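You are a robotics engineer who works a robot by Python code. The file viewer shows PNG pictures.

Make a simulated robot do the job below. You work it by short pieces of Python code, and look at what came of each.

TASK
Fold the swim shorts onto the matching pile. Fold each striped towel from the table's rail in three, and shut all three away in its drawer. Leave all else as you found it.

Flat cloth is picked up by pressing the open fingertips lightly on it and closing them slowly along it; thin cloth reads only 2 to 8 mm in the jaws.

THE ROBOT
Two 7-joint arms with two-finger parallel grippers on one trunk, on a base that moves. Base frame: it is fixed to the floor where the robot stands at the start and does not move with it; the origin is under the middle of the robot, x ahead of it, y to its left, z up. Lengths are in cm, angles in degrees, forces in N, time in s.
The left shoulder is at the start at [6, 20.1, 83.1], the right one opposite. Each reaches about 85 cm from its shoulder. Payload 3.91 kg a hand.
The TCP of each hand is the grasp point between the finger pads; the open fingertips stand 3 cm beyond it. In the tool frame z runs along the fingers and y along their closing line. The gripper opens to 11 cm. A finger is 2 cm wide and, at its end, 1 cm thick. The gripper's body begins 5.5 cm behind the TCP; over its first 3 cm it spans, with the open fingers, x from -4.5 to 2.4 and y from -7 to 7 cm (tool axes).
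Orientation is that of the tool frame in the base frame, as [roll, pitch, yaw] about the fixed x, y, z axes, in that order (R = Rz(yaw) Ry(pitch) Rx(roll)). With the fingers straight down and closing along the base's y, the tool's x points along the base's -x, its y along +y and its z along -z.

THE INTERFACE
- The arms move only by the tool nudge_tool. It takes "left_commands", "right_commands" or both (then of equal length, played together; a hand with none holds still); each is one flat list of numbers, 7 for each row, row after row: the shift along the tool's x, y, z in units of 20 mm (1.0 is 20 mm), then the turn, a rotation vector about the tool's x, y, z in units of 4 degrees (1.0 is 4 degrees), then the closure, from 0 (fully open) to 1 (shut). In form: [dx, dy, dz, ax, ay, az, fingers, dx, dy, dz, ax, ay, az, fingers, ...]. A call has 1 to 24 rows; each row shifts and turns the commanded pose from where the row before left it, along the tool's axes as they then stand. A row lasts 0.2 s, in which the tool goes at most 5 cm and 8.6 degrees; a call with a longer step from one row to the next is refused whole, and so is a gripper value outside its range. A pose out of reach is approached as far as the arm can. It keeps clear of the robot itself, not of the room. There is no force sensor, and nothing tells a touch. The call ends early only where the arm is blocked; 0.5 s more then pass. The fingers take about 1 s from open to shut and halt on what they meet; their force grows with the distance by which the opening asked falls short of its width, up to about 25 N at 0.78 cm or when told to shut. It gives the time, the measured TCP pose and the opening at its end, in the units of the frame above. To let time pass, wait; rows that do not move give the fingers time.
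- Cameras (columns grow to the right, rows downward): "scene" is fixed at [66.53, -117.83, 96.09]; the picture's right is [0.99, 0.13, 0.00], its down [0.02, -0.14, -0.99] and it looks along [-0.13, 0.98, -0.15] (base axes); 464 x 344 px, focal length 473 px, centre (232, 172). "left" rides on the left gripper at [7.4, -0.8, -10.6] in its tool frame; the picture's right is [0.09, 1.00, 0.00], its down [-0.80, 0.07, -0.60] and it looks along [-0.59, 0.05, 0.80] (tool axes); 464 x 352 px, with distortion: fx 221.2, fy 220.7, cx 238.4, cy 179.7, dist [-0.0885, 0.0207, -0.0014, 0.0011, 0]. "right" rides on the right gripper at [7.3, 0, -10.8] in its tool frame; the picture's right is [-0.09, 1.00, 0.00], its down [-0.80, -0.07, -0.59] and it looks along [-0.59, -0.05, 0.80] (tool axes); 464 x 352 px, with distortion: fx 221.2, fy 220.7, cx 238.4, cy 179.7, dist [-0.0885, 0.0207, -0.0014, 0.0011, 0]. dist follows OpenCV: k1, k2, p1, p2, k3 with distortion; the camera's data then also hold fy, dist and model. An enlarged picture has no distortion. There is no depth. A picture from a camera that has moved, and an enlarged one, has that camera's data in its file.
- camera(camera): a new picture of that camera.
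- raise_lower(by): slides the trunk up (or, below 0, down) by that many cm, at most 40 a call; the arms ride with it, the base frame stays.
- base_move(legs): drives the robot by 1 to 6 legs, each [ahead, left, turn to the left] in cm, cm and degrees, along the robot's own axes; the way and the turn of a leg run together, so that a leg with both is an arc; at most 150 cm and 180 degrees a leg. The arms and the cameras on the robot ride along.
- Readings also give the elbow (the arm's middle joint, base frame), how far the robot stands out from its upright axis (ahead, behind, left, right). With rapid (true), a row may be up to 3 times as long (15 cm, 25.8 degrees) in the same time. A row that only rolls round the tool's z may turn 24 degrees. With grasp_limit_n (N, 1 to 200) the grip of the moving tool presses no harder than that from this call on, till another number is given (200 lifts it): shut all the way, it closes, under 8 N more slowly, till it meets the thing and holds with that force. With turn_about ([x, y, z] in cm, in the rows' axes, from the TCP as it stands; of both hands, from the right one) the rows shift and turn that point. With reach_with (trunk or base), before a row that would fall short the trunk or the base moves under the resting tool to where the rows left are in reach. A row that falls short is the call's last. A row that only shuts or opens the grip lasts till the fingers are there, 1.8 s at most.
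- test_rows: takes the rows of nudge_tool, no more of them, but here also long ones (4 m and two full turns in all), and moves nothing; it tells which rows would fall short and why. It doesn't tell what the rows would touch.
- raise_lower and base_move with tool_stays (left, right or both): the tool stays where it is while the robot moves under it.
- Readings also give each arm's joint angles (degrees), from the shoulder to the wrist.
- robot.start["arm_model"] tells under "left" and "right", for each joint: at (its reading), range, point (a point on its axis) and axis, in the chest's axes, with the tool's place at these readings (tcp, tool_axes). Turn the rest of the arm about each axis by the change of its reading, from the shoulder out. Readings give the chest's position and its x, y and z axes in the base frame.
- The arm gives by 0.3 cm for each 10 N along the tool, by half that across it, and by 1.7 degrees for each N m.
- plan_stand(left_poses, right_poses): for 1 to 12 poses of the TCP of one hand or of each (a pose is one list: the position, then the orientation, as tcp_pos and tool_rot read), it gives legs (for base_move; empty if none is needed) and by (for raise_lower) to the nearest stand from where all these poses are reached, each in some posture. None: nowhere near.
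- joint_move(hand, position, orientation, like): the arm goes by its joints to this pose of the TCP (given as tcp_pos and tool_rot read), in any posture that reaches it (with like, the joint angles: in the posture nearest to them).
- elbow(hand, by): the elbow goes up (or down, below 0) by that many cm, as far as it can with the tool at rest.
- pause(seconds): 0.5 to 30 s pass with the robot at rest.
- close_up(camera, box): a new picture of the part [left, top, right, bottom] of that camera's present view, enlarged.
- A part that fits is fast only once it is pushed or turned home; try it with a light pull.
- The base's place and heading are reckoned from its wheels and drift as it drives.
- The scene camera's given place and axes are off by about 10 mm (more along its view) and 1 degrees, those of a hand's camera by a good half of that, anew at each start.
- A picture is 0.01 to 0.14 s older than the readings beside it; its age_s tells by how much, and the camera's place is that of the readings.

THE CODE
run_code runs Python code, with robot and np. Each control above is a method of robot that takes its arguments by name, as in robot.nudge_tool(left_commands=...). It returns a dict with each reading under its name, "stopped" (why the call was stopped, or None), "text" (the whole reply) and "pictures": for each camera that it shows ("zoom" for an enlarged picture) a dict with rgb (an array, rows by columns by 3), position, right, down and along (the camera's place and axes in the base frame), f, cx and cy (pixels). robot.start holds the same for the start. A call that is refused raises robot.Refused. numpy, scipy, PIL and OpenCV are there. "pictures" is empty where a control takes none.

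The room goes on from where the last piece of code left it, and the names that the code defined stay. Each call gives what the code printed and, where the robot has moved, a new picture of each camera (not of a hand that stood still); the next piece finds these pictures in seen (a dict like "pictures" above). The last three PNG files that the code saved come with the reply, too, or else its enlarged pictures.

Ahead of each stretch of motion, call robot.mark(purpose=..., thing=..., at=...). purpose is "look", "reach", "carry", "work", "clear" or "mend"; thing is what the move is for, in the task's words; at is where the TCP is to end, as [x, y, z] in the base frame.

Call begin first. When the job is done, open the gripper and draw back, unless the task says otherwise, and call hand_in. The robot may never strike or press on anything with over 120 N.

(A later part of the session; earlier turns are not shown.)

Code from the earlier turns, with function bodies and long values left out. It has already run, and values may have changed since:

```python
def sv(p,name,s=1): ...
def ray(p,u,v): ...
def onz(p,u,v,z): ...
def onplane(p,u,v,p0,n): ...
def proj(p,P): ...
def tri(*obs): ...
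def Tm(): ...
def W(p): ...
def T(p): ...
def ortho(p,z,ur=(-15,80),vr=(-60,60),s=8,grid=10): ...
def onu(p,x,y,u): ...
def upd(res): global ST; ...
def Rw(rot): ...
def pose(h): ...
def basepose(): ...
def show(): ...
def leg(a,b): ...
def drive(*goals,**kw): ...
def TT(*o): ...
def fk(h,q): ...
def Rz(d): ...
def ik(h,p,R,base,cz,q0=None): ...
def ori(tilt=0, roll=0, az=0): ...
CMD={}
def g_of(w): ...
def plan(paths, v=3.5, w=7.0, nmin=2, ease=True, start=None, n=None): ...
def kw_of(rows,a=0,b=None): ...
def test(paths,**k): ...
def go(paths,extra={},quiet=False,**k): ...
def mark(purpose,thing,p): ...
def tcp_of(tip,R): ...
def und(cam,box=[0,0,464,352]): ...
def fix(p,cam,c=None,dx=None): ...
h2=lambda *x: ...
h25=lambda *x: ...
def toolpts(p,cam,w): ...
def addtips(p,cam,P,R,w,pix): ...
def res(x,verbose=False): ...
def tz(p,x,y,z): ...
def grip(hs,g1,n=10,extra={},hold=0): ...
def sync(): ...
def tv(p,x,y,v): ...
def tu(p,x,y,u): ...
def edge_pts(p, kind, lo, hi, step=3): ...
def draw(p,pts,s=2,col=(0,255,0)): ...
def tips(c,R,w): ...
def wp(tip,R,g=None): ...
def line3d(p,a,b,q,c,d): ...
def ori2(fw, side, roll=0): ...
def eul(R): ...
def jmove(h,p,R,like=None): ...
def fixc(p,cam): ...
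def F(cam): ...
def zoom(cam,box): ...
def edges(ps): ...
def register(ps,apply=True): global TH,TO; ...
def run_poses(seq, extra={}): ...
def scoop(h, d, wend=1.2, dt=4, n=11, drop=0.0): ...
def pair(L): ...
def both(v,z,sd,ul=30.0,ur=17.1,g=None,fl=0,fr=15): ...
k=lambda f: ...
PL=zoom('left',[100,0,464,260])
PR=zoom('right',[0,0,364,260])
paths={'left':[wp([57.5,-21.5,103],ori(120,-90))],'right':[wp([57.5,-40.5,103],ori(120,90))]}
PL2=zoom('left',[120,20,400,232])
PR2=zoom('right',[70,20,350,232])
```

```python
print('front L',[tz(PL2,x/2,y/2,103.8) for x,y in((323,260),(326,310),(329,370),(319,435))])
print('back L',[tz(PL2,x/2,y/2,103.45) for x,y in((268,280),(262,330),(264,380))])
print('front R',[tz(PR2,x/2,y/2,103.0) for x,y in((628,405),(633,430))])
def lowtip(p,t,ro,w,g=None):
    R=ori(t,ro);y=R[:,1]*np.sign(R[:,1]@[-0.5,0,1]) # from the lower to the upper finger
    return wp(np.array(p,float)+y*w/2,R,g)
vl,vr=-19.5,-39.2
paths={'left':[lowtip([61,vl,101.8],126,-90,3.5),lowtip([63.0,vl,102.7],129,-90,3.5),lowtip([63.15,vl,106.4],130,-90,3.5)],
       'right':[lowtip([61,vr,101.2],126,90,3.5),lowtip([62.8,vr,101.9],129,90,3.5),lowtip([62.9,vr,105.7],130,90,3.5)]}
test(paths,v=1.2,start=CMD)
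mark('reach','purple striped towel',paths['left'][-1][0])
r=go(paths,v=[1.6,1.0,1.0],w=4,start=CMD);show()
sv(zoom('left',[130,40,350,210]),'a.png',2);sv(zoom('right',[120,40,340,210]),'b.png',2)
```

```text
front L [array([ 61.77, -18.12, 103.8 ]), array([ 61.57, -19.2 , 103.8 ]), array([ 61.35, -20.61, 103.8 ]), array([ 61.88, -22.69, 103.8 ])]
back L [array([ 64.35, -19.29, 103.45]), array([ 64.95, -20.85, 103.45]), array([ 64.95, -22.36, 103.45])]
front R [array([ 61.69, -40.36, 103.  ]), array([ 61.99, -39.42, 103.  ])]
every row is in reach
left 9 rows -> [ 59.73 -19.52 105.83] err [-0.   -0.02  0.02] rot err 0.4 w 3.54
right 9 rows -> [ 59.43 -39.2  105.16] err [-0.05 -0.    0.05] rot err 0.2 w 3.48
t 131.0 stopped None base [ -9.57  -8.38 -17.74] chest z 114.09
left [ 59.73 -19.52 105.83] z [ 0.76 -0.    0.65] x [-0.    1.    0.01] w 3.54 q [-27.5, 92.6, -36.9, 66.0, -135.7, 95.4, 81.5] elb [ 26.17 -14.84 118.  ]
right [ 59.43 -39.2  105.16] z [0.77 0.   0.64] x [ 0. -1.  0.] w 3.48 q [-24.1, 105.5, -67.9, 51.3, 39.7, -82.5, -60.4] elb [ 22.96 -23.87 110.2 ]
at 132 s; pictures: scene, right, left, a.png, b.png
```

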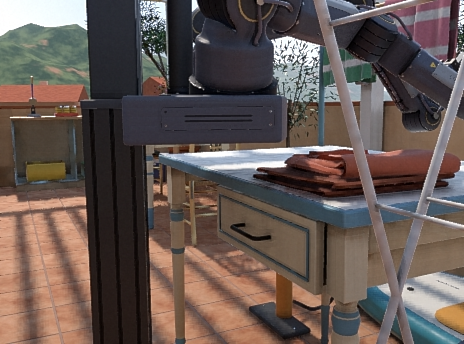

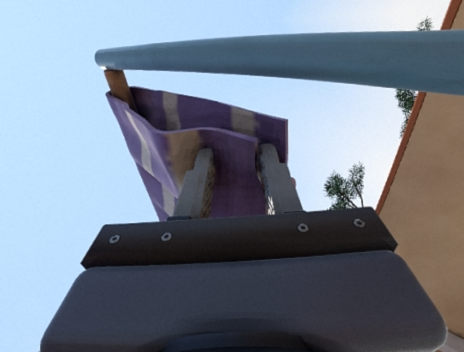

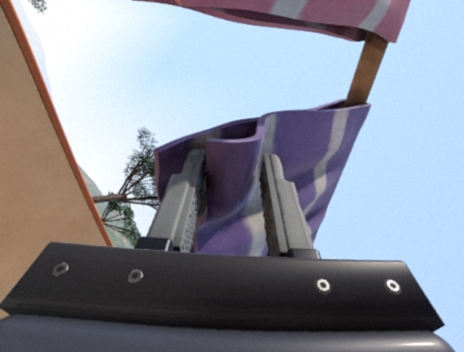

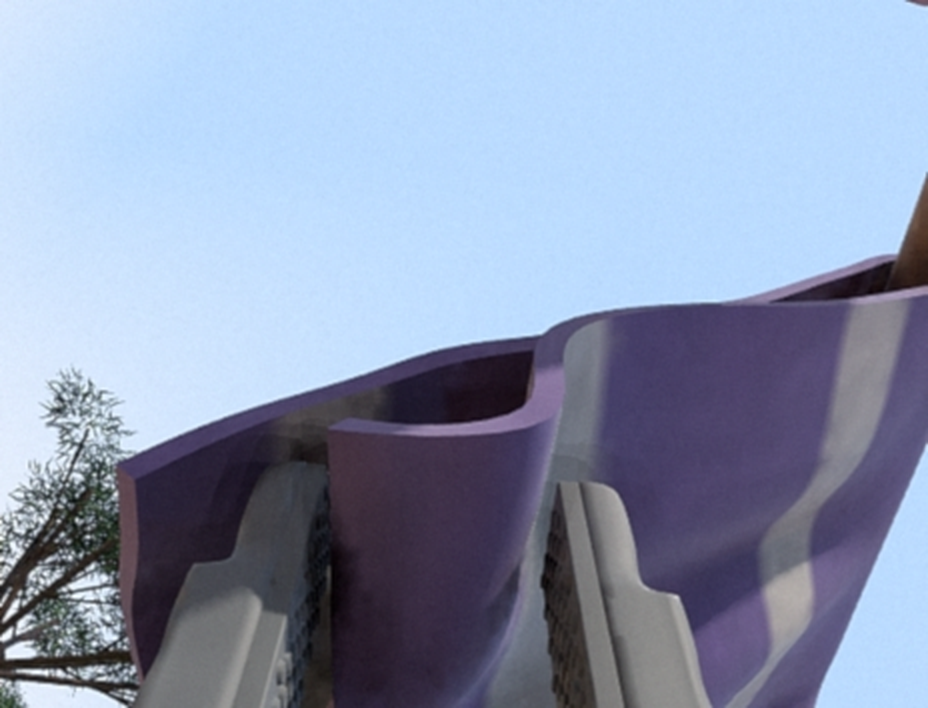

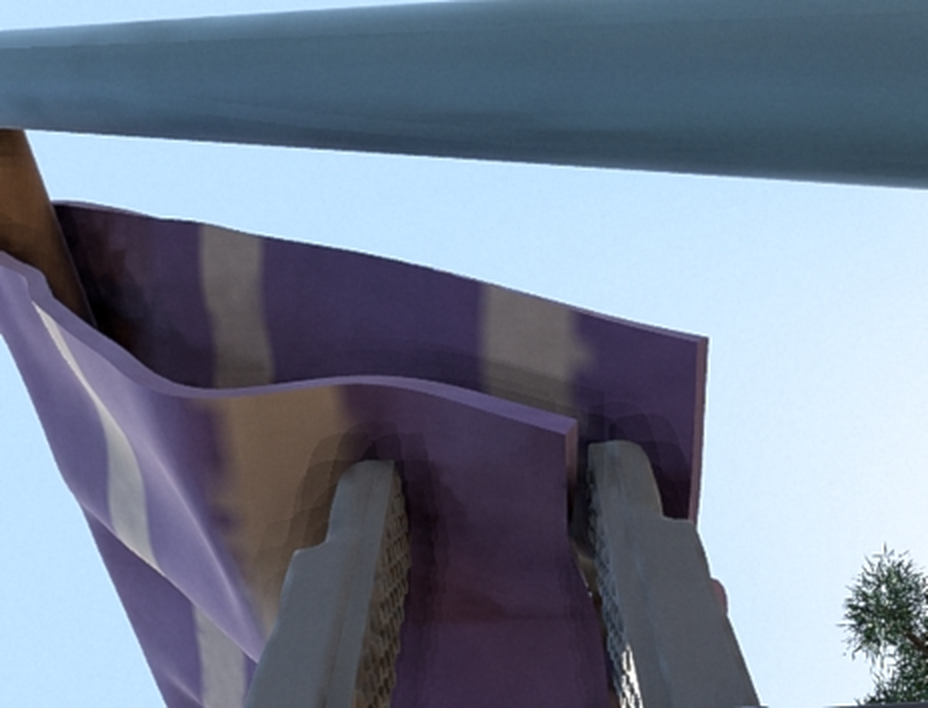

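```python
paths={'left':[lowtip([63.3,vl,105.4],130,-90,2.8,g_of(2.4)),lowtip([63.3,vl,105.2],130,-90,0.3,1.0)],
       'right':[lowtip([63.2,vr,104.9],130,90,2.8,g_of(2.4)),lowtip([63.2,vr,104.7],130,90,0.3,1.0)]}
mark('work','purple striped towel',paths['left'][-1][0])
r=go(paths,n=8,ease=False,v=[0.5,0.3],start=CMD)
sv(zoom('left',[130,40,350,210]),'a.png',2);sv(zoom('right',[120,40,340,210]),'b.png',2)
```

```text
left 8 rows -> [ 60.93 -19.51 103.41] err [ 0.03 -0.01  0.02] rot err 0.4 w 0.84
right 8 rows -> [ 60.75 -39.24 102.92] err [-0.06 -0.04  0.03] rot err 0.1 w 1.08
at 135 s; pictures: scene, right, left, a.png, b.png
```

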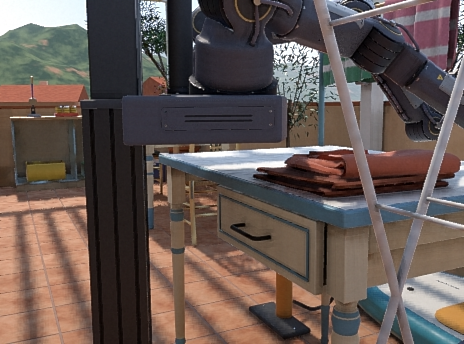

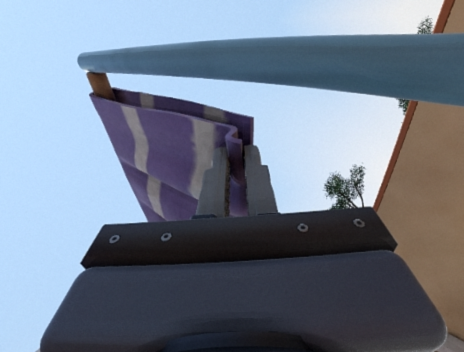

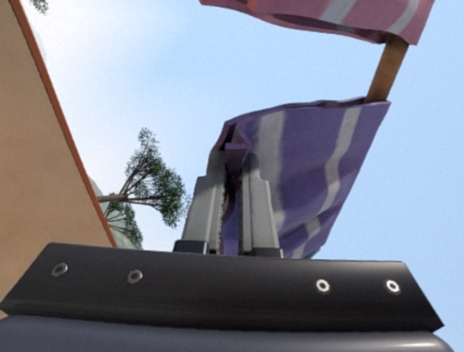

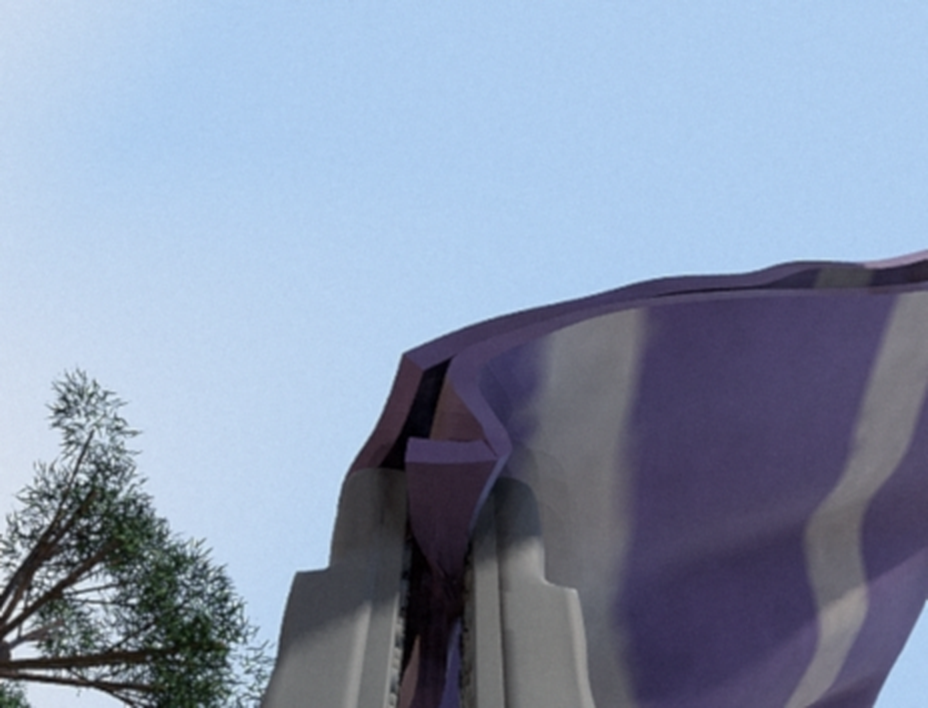

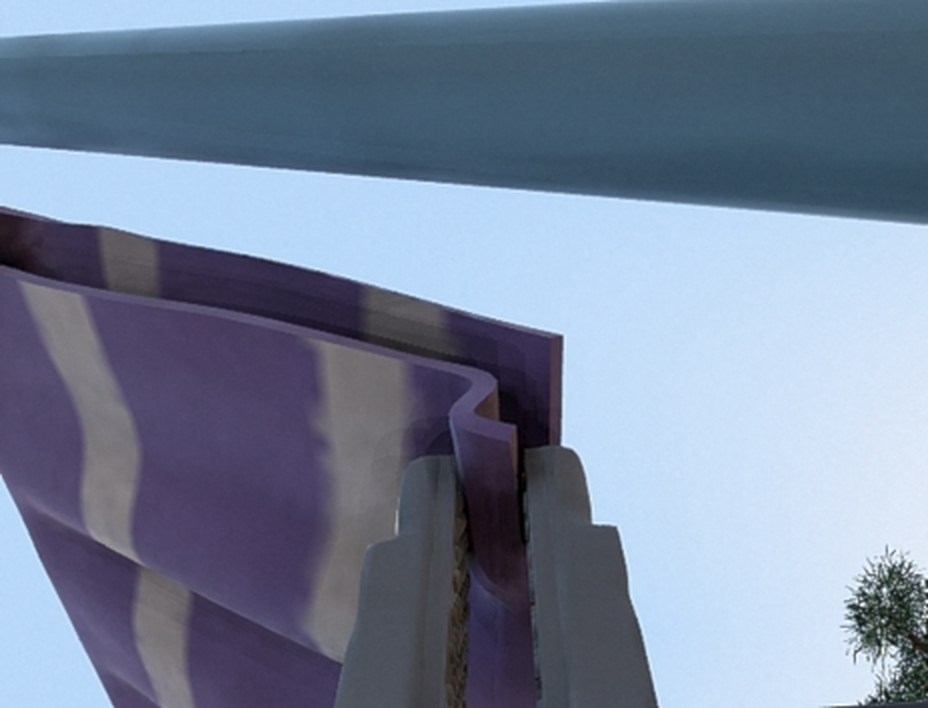

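```python
def two(u,vc,z,t,half=9.85,g=None,du=0): return wp([u+du,vc+half,z],ori(t,-90),g),wp([u-du,vc-half,z],ori(t,90),g)
paths=pair([two(57,-29.3,107,124),two(50,-29,114,112)])
mark('carry','purple striped towel',paths['left'][-1][0])
r=go(paths,v=2.8,start=CMD);show()
sv(zoom('left',[100,0,464,260]),'a.png',2);sv(zoom('right',[0,0,364,260]),'b.png',2)
paths=pair([two(42,-28,127,88),two(35,-26.5,139,55)])
test(paths,v=3,start=CMD)
```

```text
left 8 rows -> [ 47.18 -19.12 112.86] err [-0.04  0.03 -0.02] rot err 0.3 w 0.84
right 8 rows -> [ 47.14 -38.8  112.91] err [-0.08  0.05  0.03] rot err 0.1 w 1.08
t 137.8 stopped None base [ -9.57  -8.38 -17.74] chest z 113.98
left [ 47.18 -19.12 112.86] z [ 0.93 -0.    0.38] x [0. 1. 0.] w 0.84 q [-21.5, 61.9, 2.6, 106.7, -152.0, 108.2, 60.2] elb [ 27.26  -4.3  132.7 ]
right [ 47.14 -38.8  112.91] z [0.93 0.   0.37] x [ 0. -1.  0.] w 1.08 q [-47.7, 91.1, -73.5, 104.0, 21.7, -86.2, -37.3] elb [ 18.84 -13.96 122.  ]
every row is in reach
at 138 s; pictures: scene, right, left, a.png, b.png
```

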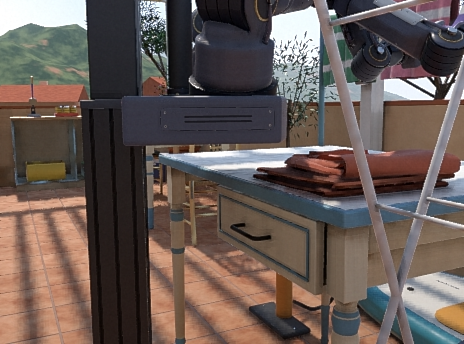

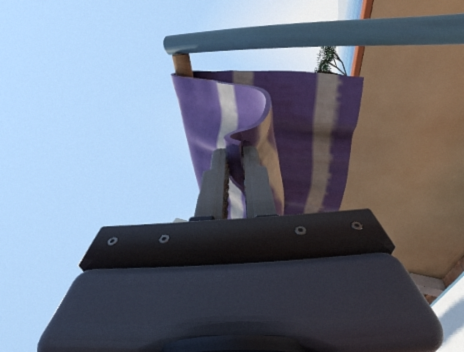

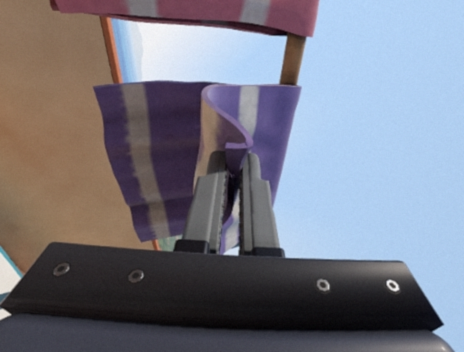

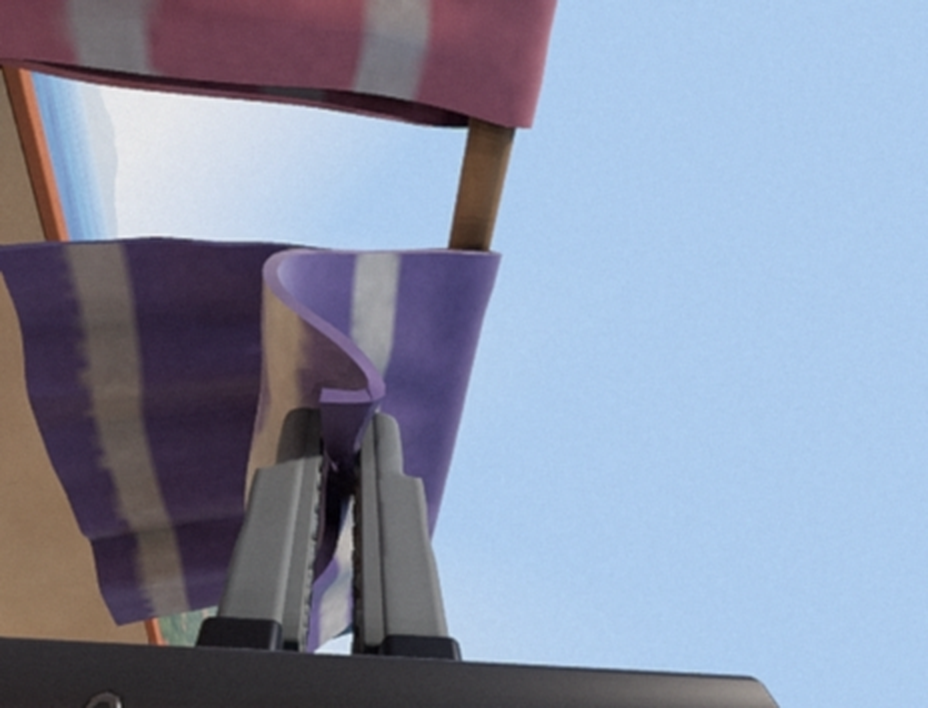

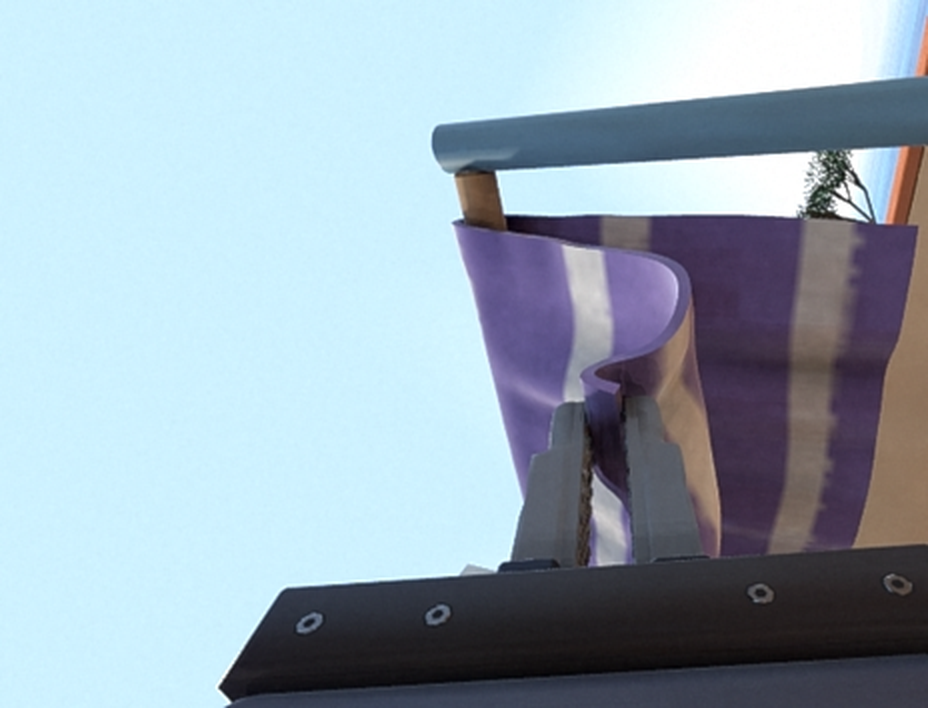

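```python
mark('carry','purple striped towel',paths['left'][-1][0])
r=go(paths,v=3,start=CMD);show()
sv(F('scene'),'a.png',2)
```

```text
left 12 rows -> [ 32.38 -16.72 140.69] err [-0.16 -0.07 -0.03] rot err 0.3 w 0.78
right 12 rows -> [ 32.34 -36.32 140.77] err [-0.2   0.03  0.05] rot err 0.1 w 0.49
t 141.1 stopped None base [ -9.57  -8.38 -17.74] chest z 113.95
left [ 32.38 -16.72 140.69] z [ 0.82 -0.   -0.57] x [0. 1. 0.] w 0.78 q [-21.4, 16.0, 46.6, 85.0, -74.2, 93.5, -13.2] elb [ 12.98  13.64 145.7 ]
right [ 32.34 -36.32 140.77] z [ 0.82 -0.   -0.57] x [-0. -1.  0.] w 0.49 q [-82.5, 56.1, -129.2, 88.2, -104.1, -77.8, 37.1] elb [ -0.55 -11.94 141.2 ]
at 142 s; pictures: scene, right, left, a.png
```

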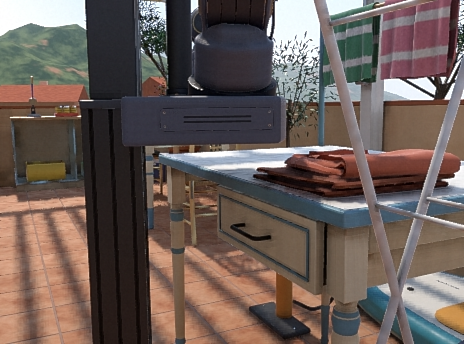

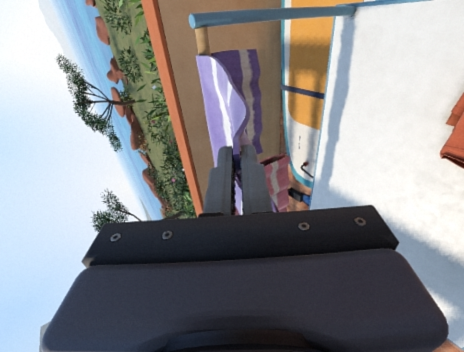

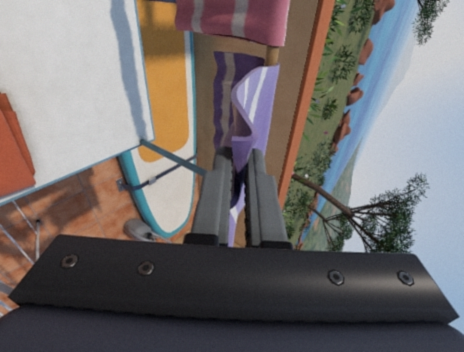

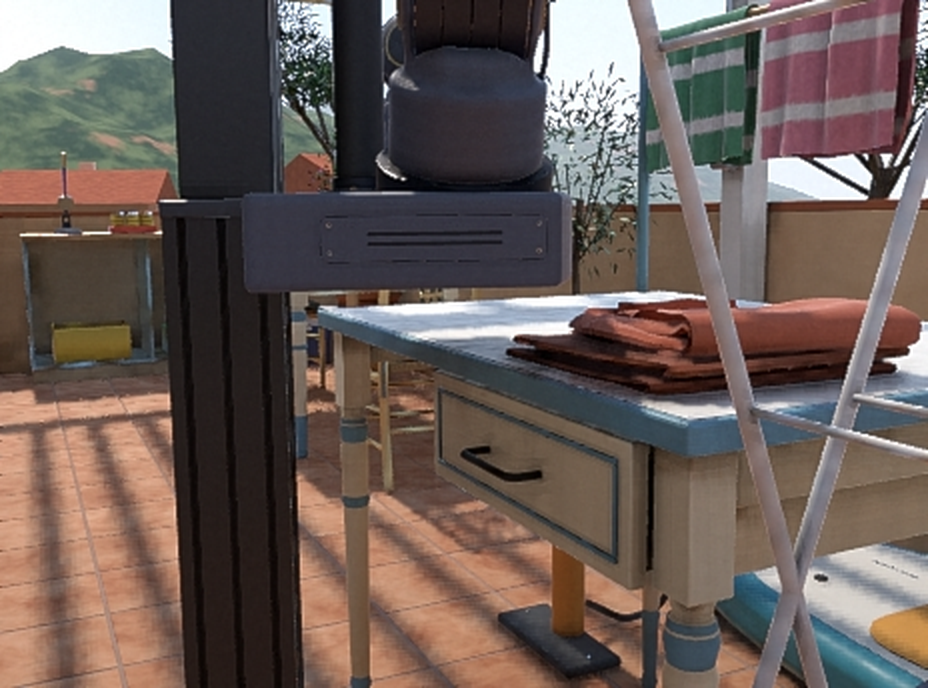

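```python
sv(zoom('left',[170,30,310,240]),'a.png',2);sv(zoom('right',[170,30,310,240]),'b.png',2)
```

```text
at 142 s; pictures: a.png, b.png
```

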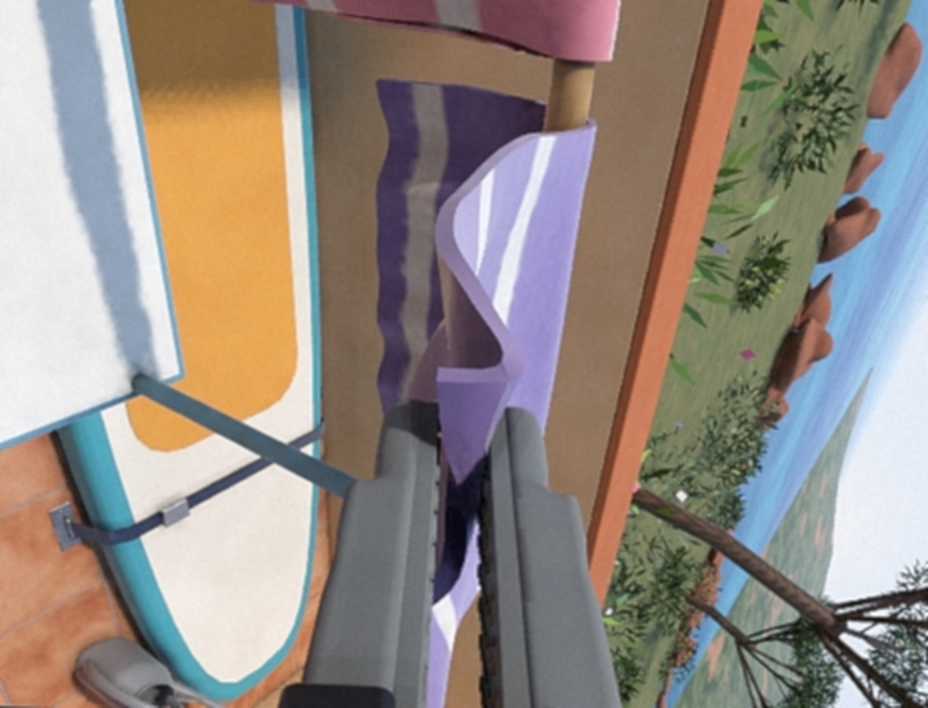

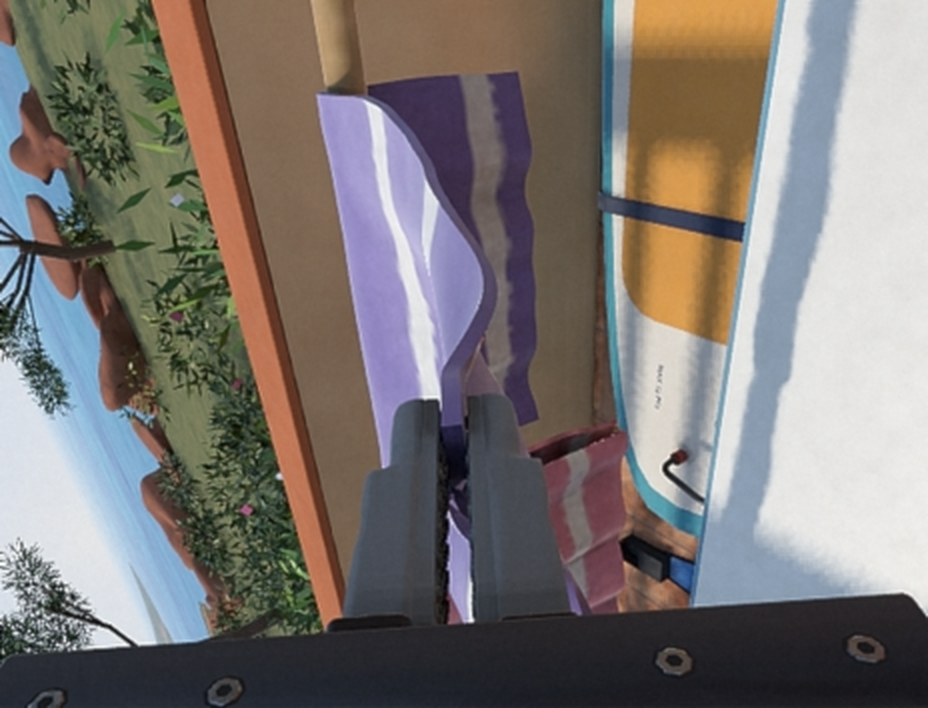

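```python
paths=pair([two(32,-24.5,152,58)])
test(paths,v=2.5,start=CMD)
mark('carry','purple striped towel',paths['left'][-1][0])
r=go(paths,v=2.5,start=CMD);show()
sv(F('scene'),'a.png',2)
```

```text
every row is in reach
left 7 rows -> [ 29.19 -14.7  153.59] err [-0.27 -0.05  0.  ] rot err 0.0 w 0.78
right 7 rows -> [ 29.34 -34.31 153.63] err [-0.12  0.04  0.04] rot err 0.2 w 0.49
t 144.1 stopped None base [ -9.57  -8.38 -17.74] chest z 113.94
left [ 29.19 -14.7  153.59] z [ 0.85 -0.   -0.53] x [0. 1. 0.] w 0.78 q [-36.1, 19.2, 46.0, 59.4, -84.0, 109.2, -31.0] elb [ 12.3   10.61 146.2 ]
right [ 29.34 -34.31 153.63] z [ 0.85 -0.   -0.53] x [-0. -1.  0.] w 0.49 q [-84.4, 46.6, -133.3, 63.3, -111.7, -86.5, 54.3] elb [ -3.25 -16.03 144.2 ]
at 145 s; pictures: scene, right, left, a.png
```

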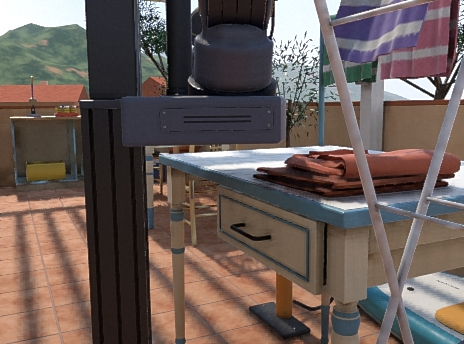

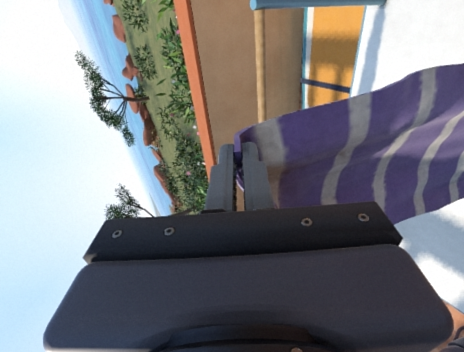

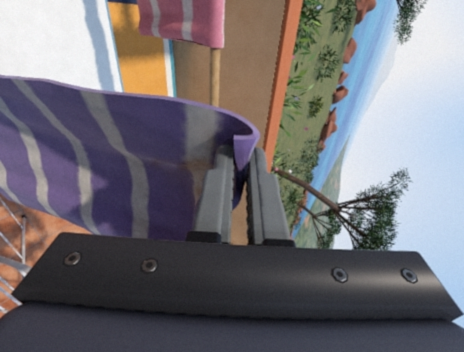

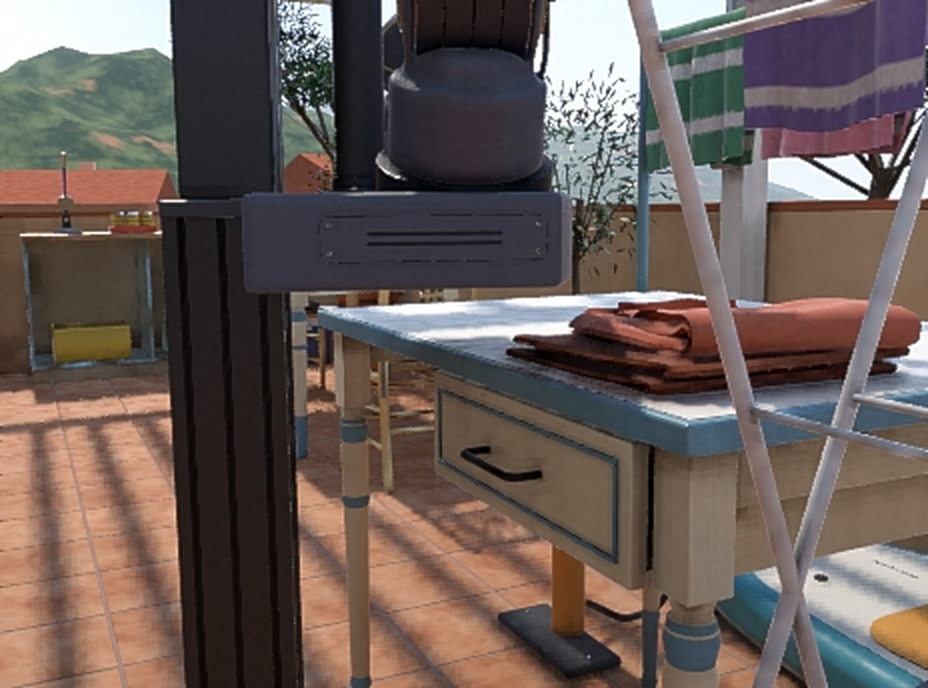

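```python
a=zoom('scene',[360,0,464,80]);b=zoom('right',[200,0,464,260]);c=zoom('left',[0,30,270,260])
sv(a,'a.png',2);sv(b,'b.png',2);sv(c,'c.png',2)
print(tv(a,53,255,-12.3),tv(a,450,215,-36.5))
```

```text
[ 33.74 -12.3  105.55] [ 35.33 -36.5  105.53]
at 150 s; pictures: a.png, b.png, c.png
```

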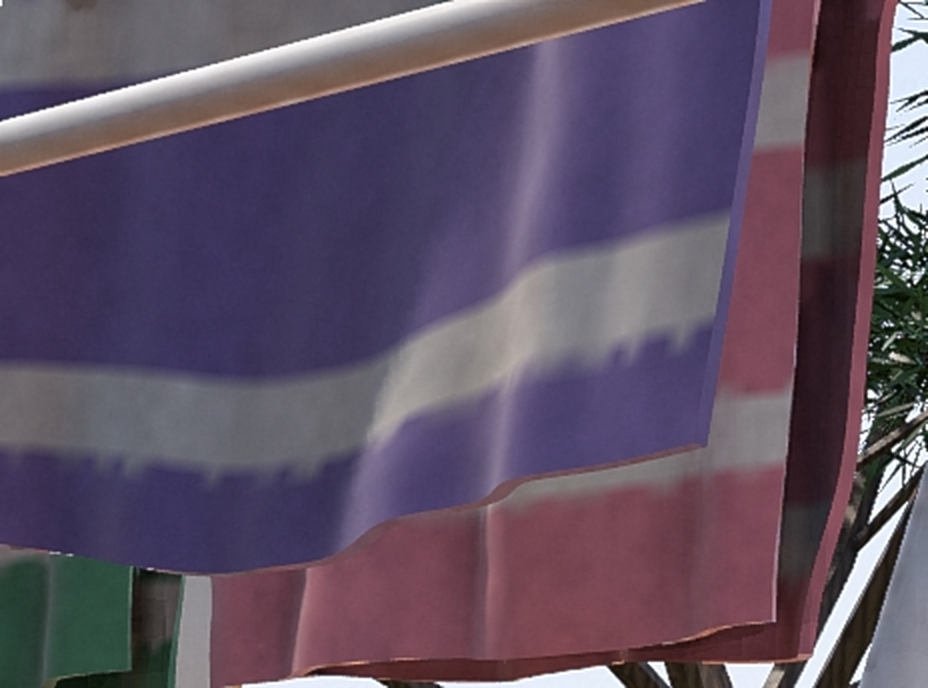

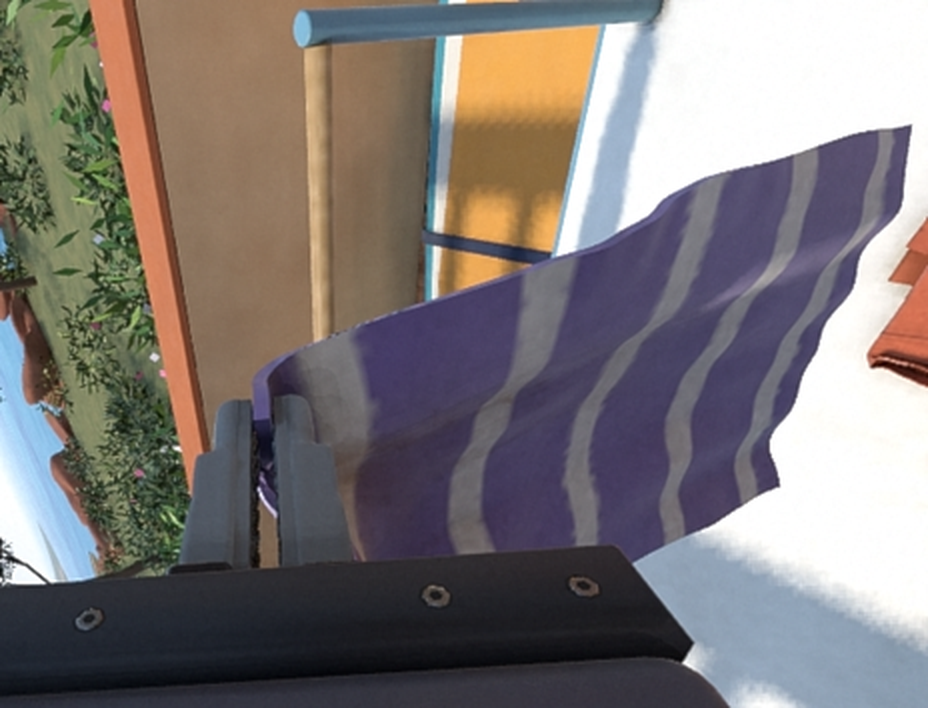

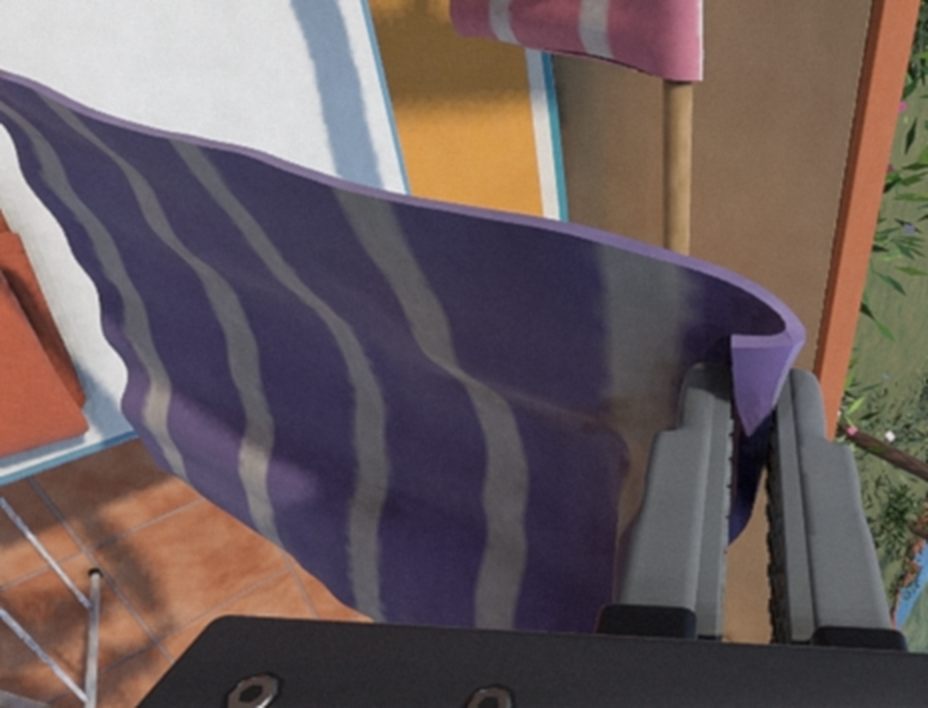

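```python
mark('carry','purple striped towel',[10,11,153.6])
r=drive([-29,4,0]);show();sync()
VC=4.5;A=4.5;TU=A+33.8
lay1=pair([two(TU+2.5,VC,130,45),two(TU-2,VC,124,40),two(TU-20,VC,108.5,25),two(A+1,VC,96.5,8)])
rows,_=plan(lay1,v=3.2,start=CMD);print(len(rows['left']))
test(lay1,v=3.2,start=CMD)
```

```text
legs [[-21.2, 9.28, 17.74]]
t 152.2 stopped None base [-28.92   4.24   0.36] chest z 113.94
left [  9.87  10.55 153.62] z [ 0.81  0.27 -0.53] x [-0.32  0.95  0.  ] w 0.35 q [-36.1, 19.2, 46.0, 59.4, -84.1, 109.2, -31.0] elb [-14.02  29.19 146.2 ]
right [ 16.23  -7.98 153.65] z [ 0.8   0.27 -0.53] x [ 0.31 -0.95  0.  ] w 0.49 q [-84.4, 46.6, -133.3, 63.3, -111.7, -86.5, 54.3] elb [-20.4   -0.99 144.2 ]
32
( 32 rows; first 24 tested)
every row is in reach
at 153 s; pictures: scene, right, left
```

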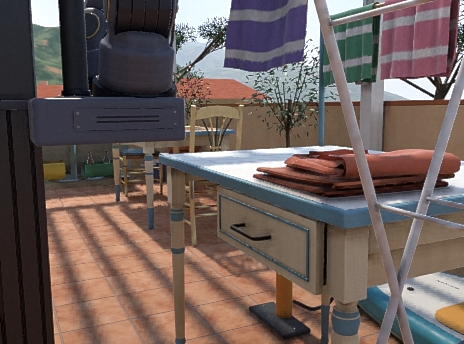

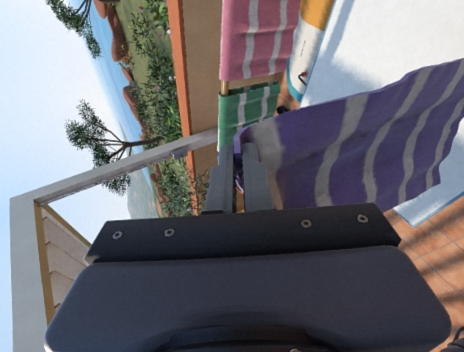

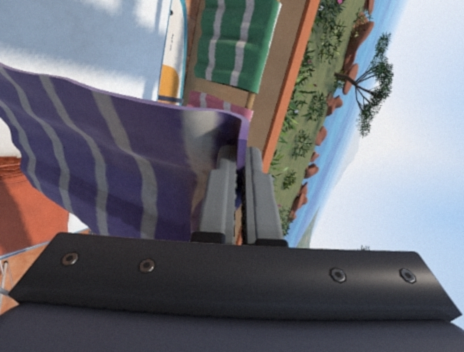

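```python
paths=pair([two(TU+2.5,VC,129.5,45)])
mark('carry','purple striped towel',paths['left'][-1][0])
r=go(paths,v=3.2,start=CMD);show()
sv(zoom('left',[0,0,330,260]),'a.png',2);sv(zoom('right',[150,0,464,260]),'b.png',2);sv(zoom('scene',[260,60,440,200]),'c.png',2)
```

```text
left 13 rows -> [ 38.74  14.38 131.63] err [0.06 0.03 0.01] rot err 0.4 w 0.35
right 13 rows -> [ 38.71  -5.36 131.61] err [ 0.03 -0.01 -0.01] rot err 0.2 w 0.49
t 157.3 stopped None base [-28.91   4.24   0.36] chest z 113.97
left [ 38.74  14.38 131.63] z [ 0.71  0.   -0.71] x [-0.01  1.   -0.  ] w 0.35 q [-3.8, 41.6, 44.4, 54.5, -70.4, 68.2, -52.3] elb [ -0.61  31.72 138.2 ]
right [ 38.71  -5.36 131.61] z [ 0.71 -0.   -0.71] x [-0. -1.  0.] w 0.49 q [-52.0, 68.9, -110.4, 55.3, -105.5, -70.2, 72.4] elb [ -3.39   3.36 133.9 ]
at 160 s; pictures: scene, right, left, a.png, b.png, c.png
```

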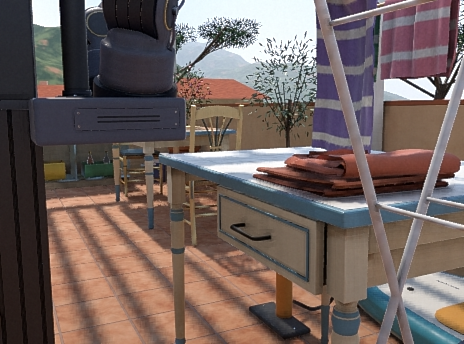

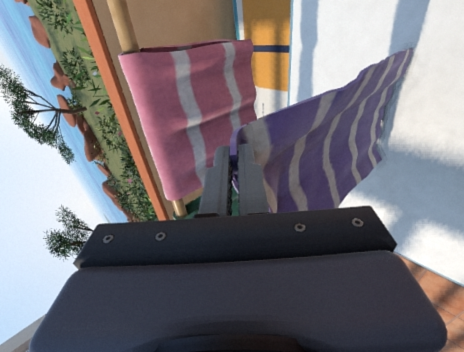

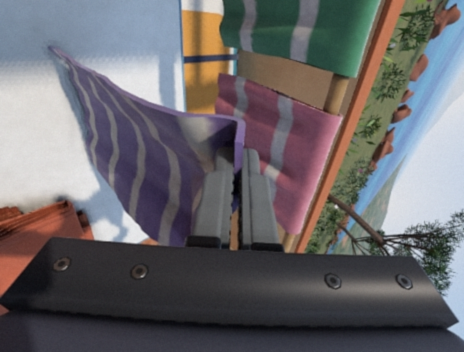

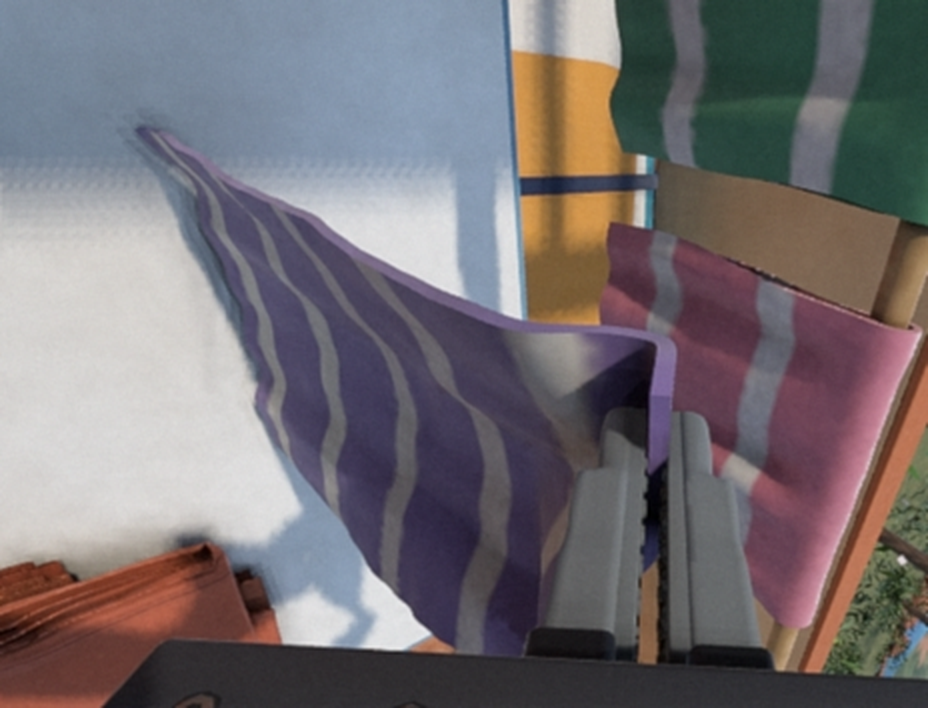

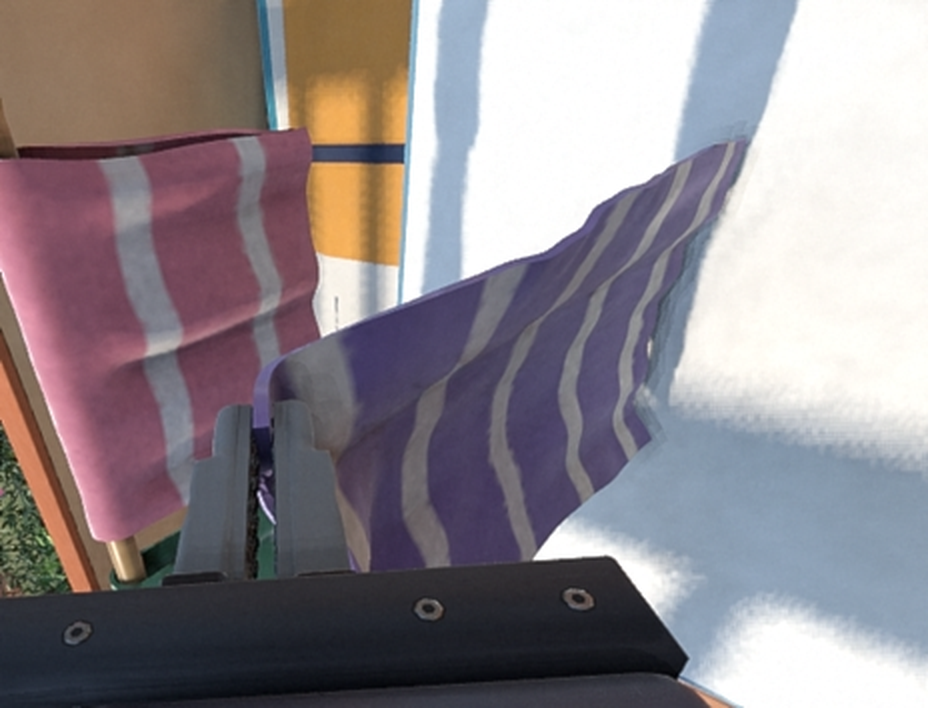

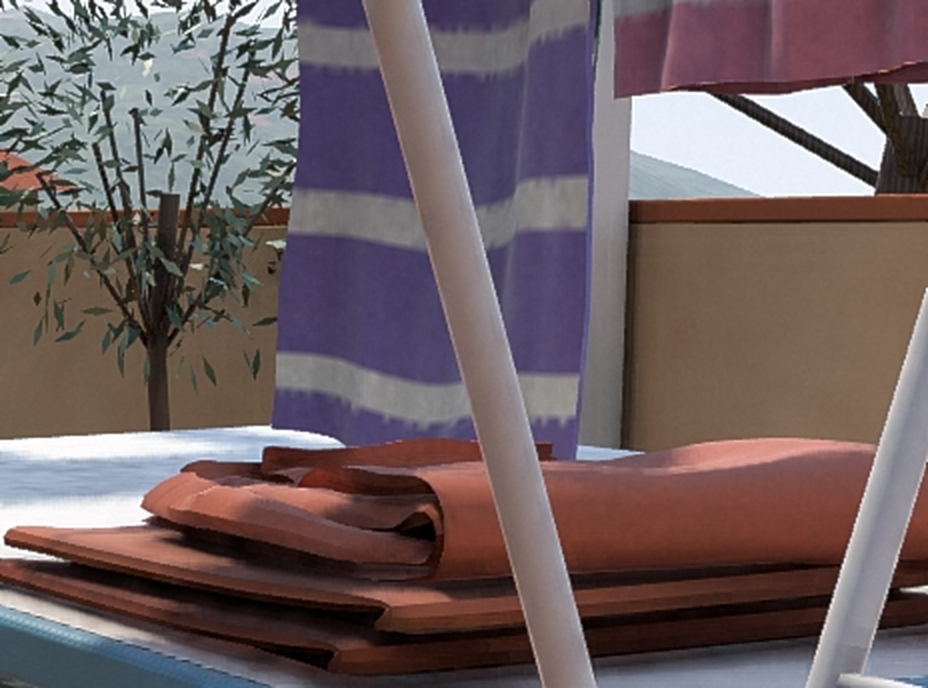

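```python
paths=pair([two(35.5,VC,125,40),two(19,VC,109,25),two(A+1.5,VC,97,8),two(A+3,VC,93,-8),two(A+9,VC,88.5,-25)])
rows,_=plan(paths,v=3.0,start=CMD);print(len(rows['left']))
test(paths,v=3.0,start=CMD)
```

```text
22
every row is in reach
at 160 s; pictures: scene
```

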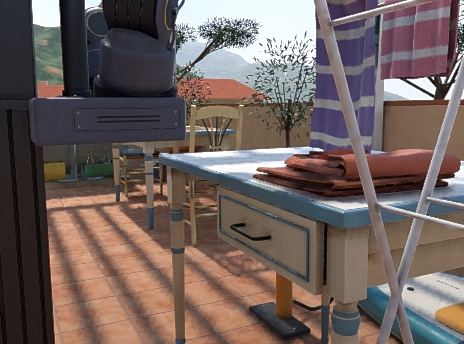

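```python
mark('work','purple striped towel',paths['left'][-1][0])
r=go(paths,v=3.0,start=CMD);show()
Lc=F('left');Rc=F('right')
sv(np.concatenate([ortho(Lc,80.2,ur=(-5,50),vr=(-18,25),s=11,grid=5),ortho(Rc,80.2,ur=(-5,50),vr=(-18,25),s=11,grid=5)],1),'a.png')
sv(zoom('scene',[180,90,380,200]),'b.png',2)
```

```text
left 22 rows -> [14.88 14.34 91.16] err [ 0.11 -0.01 -0.06] rot err 0.3 w 0.35
right 22 rows -> [14.74 -5.38 91.2 ] err [-0.03 -0.03 -0.02] rot err 0.2 w 0.46
t 165.8 stopped None base [-28.91   4.24   0.36] chest z 113.97
left [14.88 14.34 91.16] z [-0.42 -0.   -0.91] x [-0.  1.  0.] w 0.35 q [13.1, 64.8, 36.8, 86.5, -45.7, 77.0, -44.2] elb [  6.67  36.02 125.1 ]
right [14.74 -5.38 91.2 ] z [-0.42  0.   -0.91] x [ 0. -1. -0.] w 0.46 q [-51.1, 93.1, -80.0, 87.1, -117.1, -90.3, 61.0] elb [ -1.7    9.55 121.3 ]
at 166 s; pictures: scene, right, left, a.png, b.png
```

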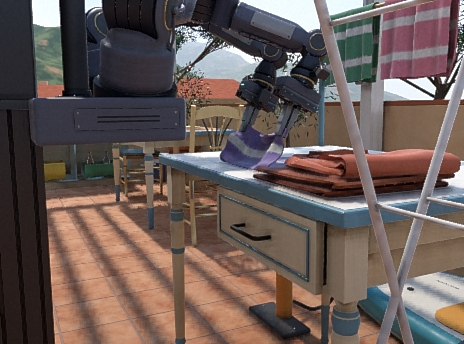

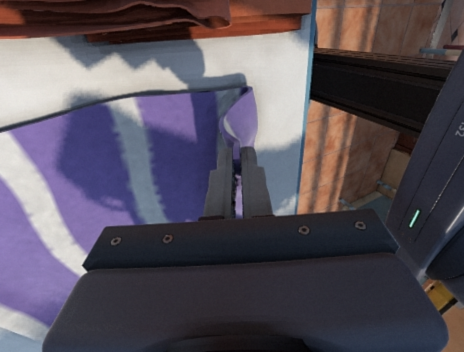

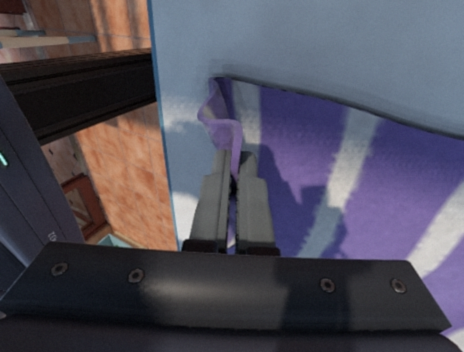

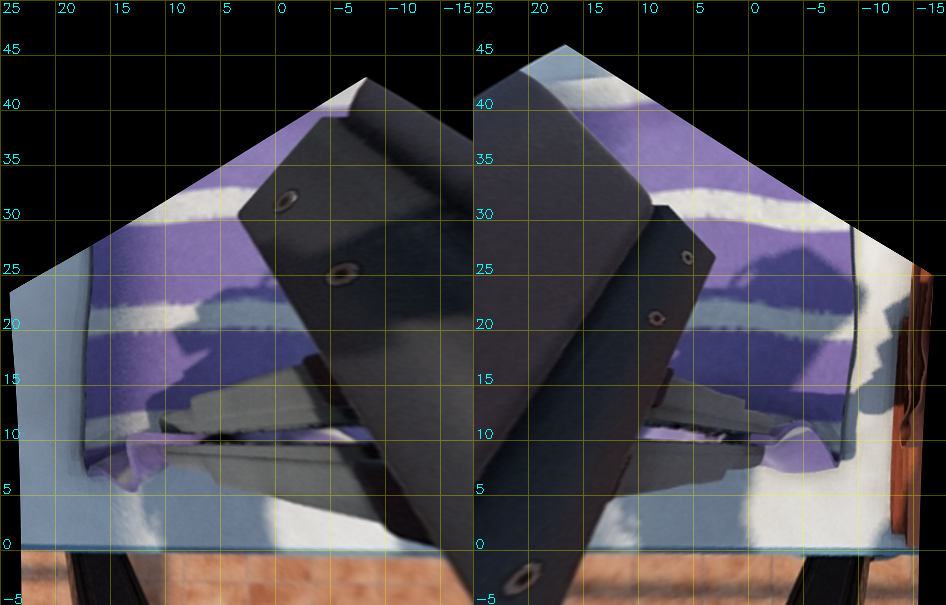

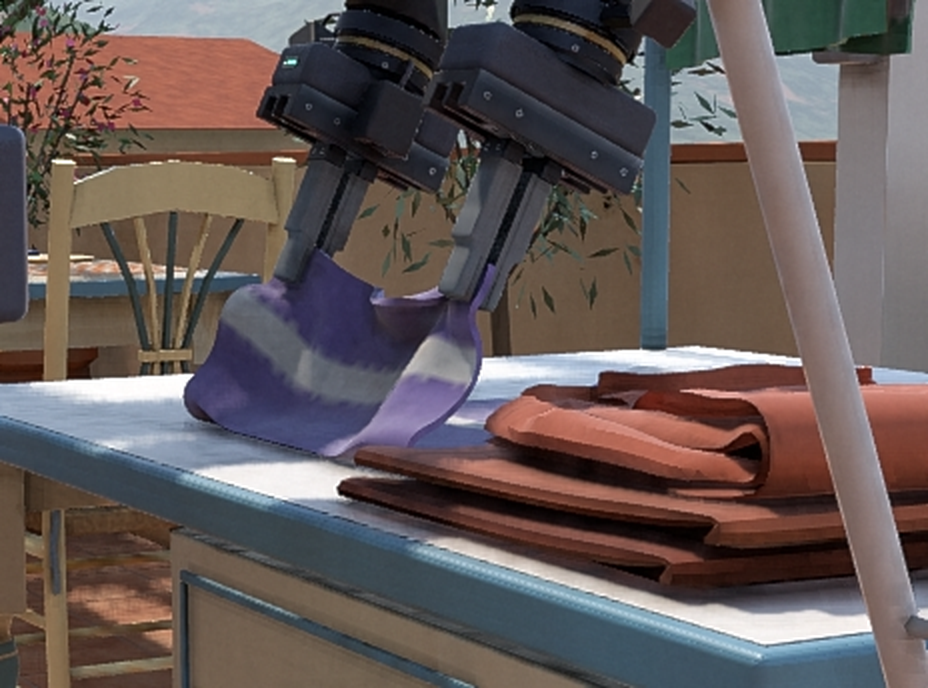

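```python
paths=pair([two(20,4.1,85.5,-30,half=10.4),two(24.8,4.1,82.0,-32,half=10.7)])
test(paths,v=2,start=CMD)
mark('work','purple striped towel',paths['left'][-1][0])
r=go(paths,v=2,start=CMD);show()
sv(zoom('left',[100,0,464,260]),'a.png',2);sv(zoom('right',[0,0,364,260]),'b.png',2)
```

```text
every row is in reach
left 8 rows -> [26.49 14.79 84.43] err [ 0.1  -0.01 -0.11] rot err 0.4 w 0.35
right 8 rows -> [26.42 -6.64 84.45] err [ 0.03 -0.04 -0.09] rot err 0.3 w 0.46
t 168.3 stopped None base [-28.91   4.24   0.36] chest z 113.96
left [26.49 14.79 84.43] z [-0.53 -0.   -0.85] x [-0.  1.  0.] w 0.35 q [4.1, 89.1, 31.9, 36.0, -44.9, 97.1, -66.3] elb [ 10.73  27.11 113.7 ]
right [26.42 -6.64 84.45] z [-0.53  0.   -0.85] x [ 0. -1. -0.] w 0.46 q [-22.4, 100.1, -78.0, 38.1, -118.7, -101.3, 80.5] elb [  7.97  -1.75 112.8 ]
at 168 s; pictures: scene, right, left, a.png, b.png
```

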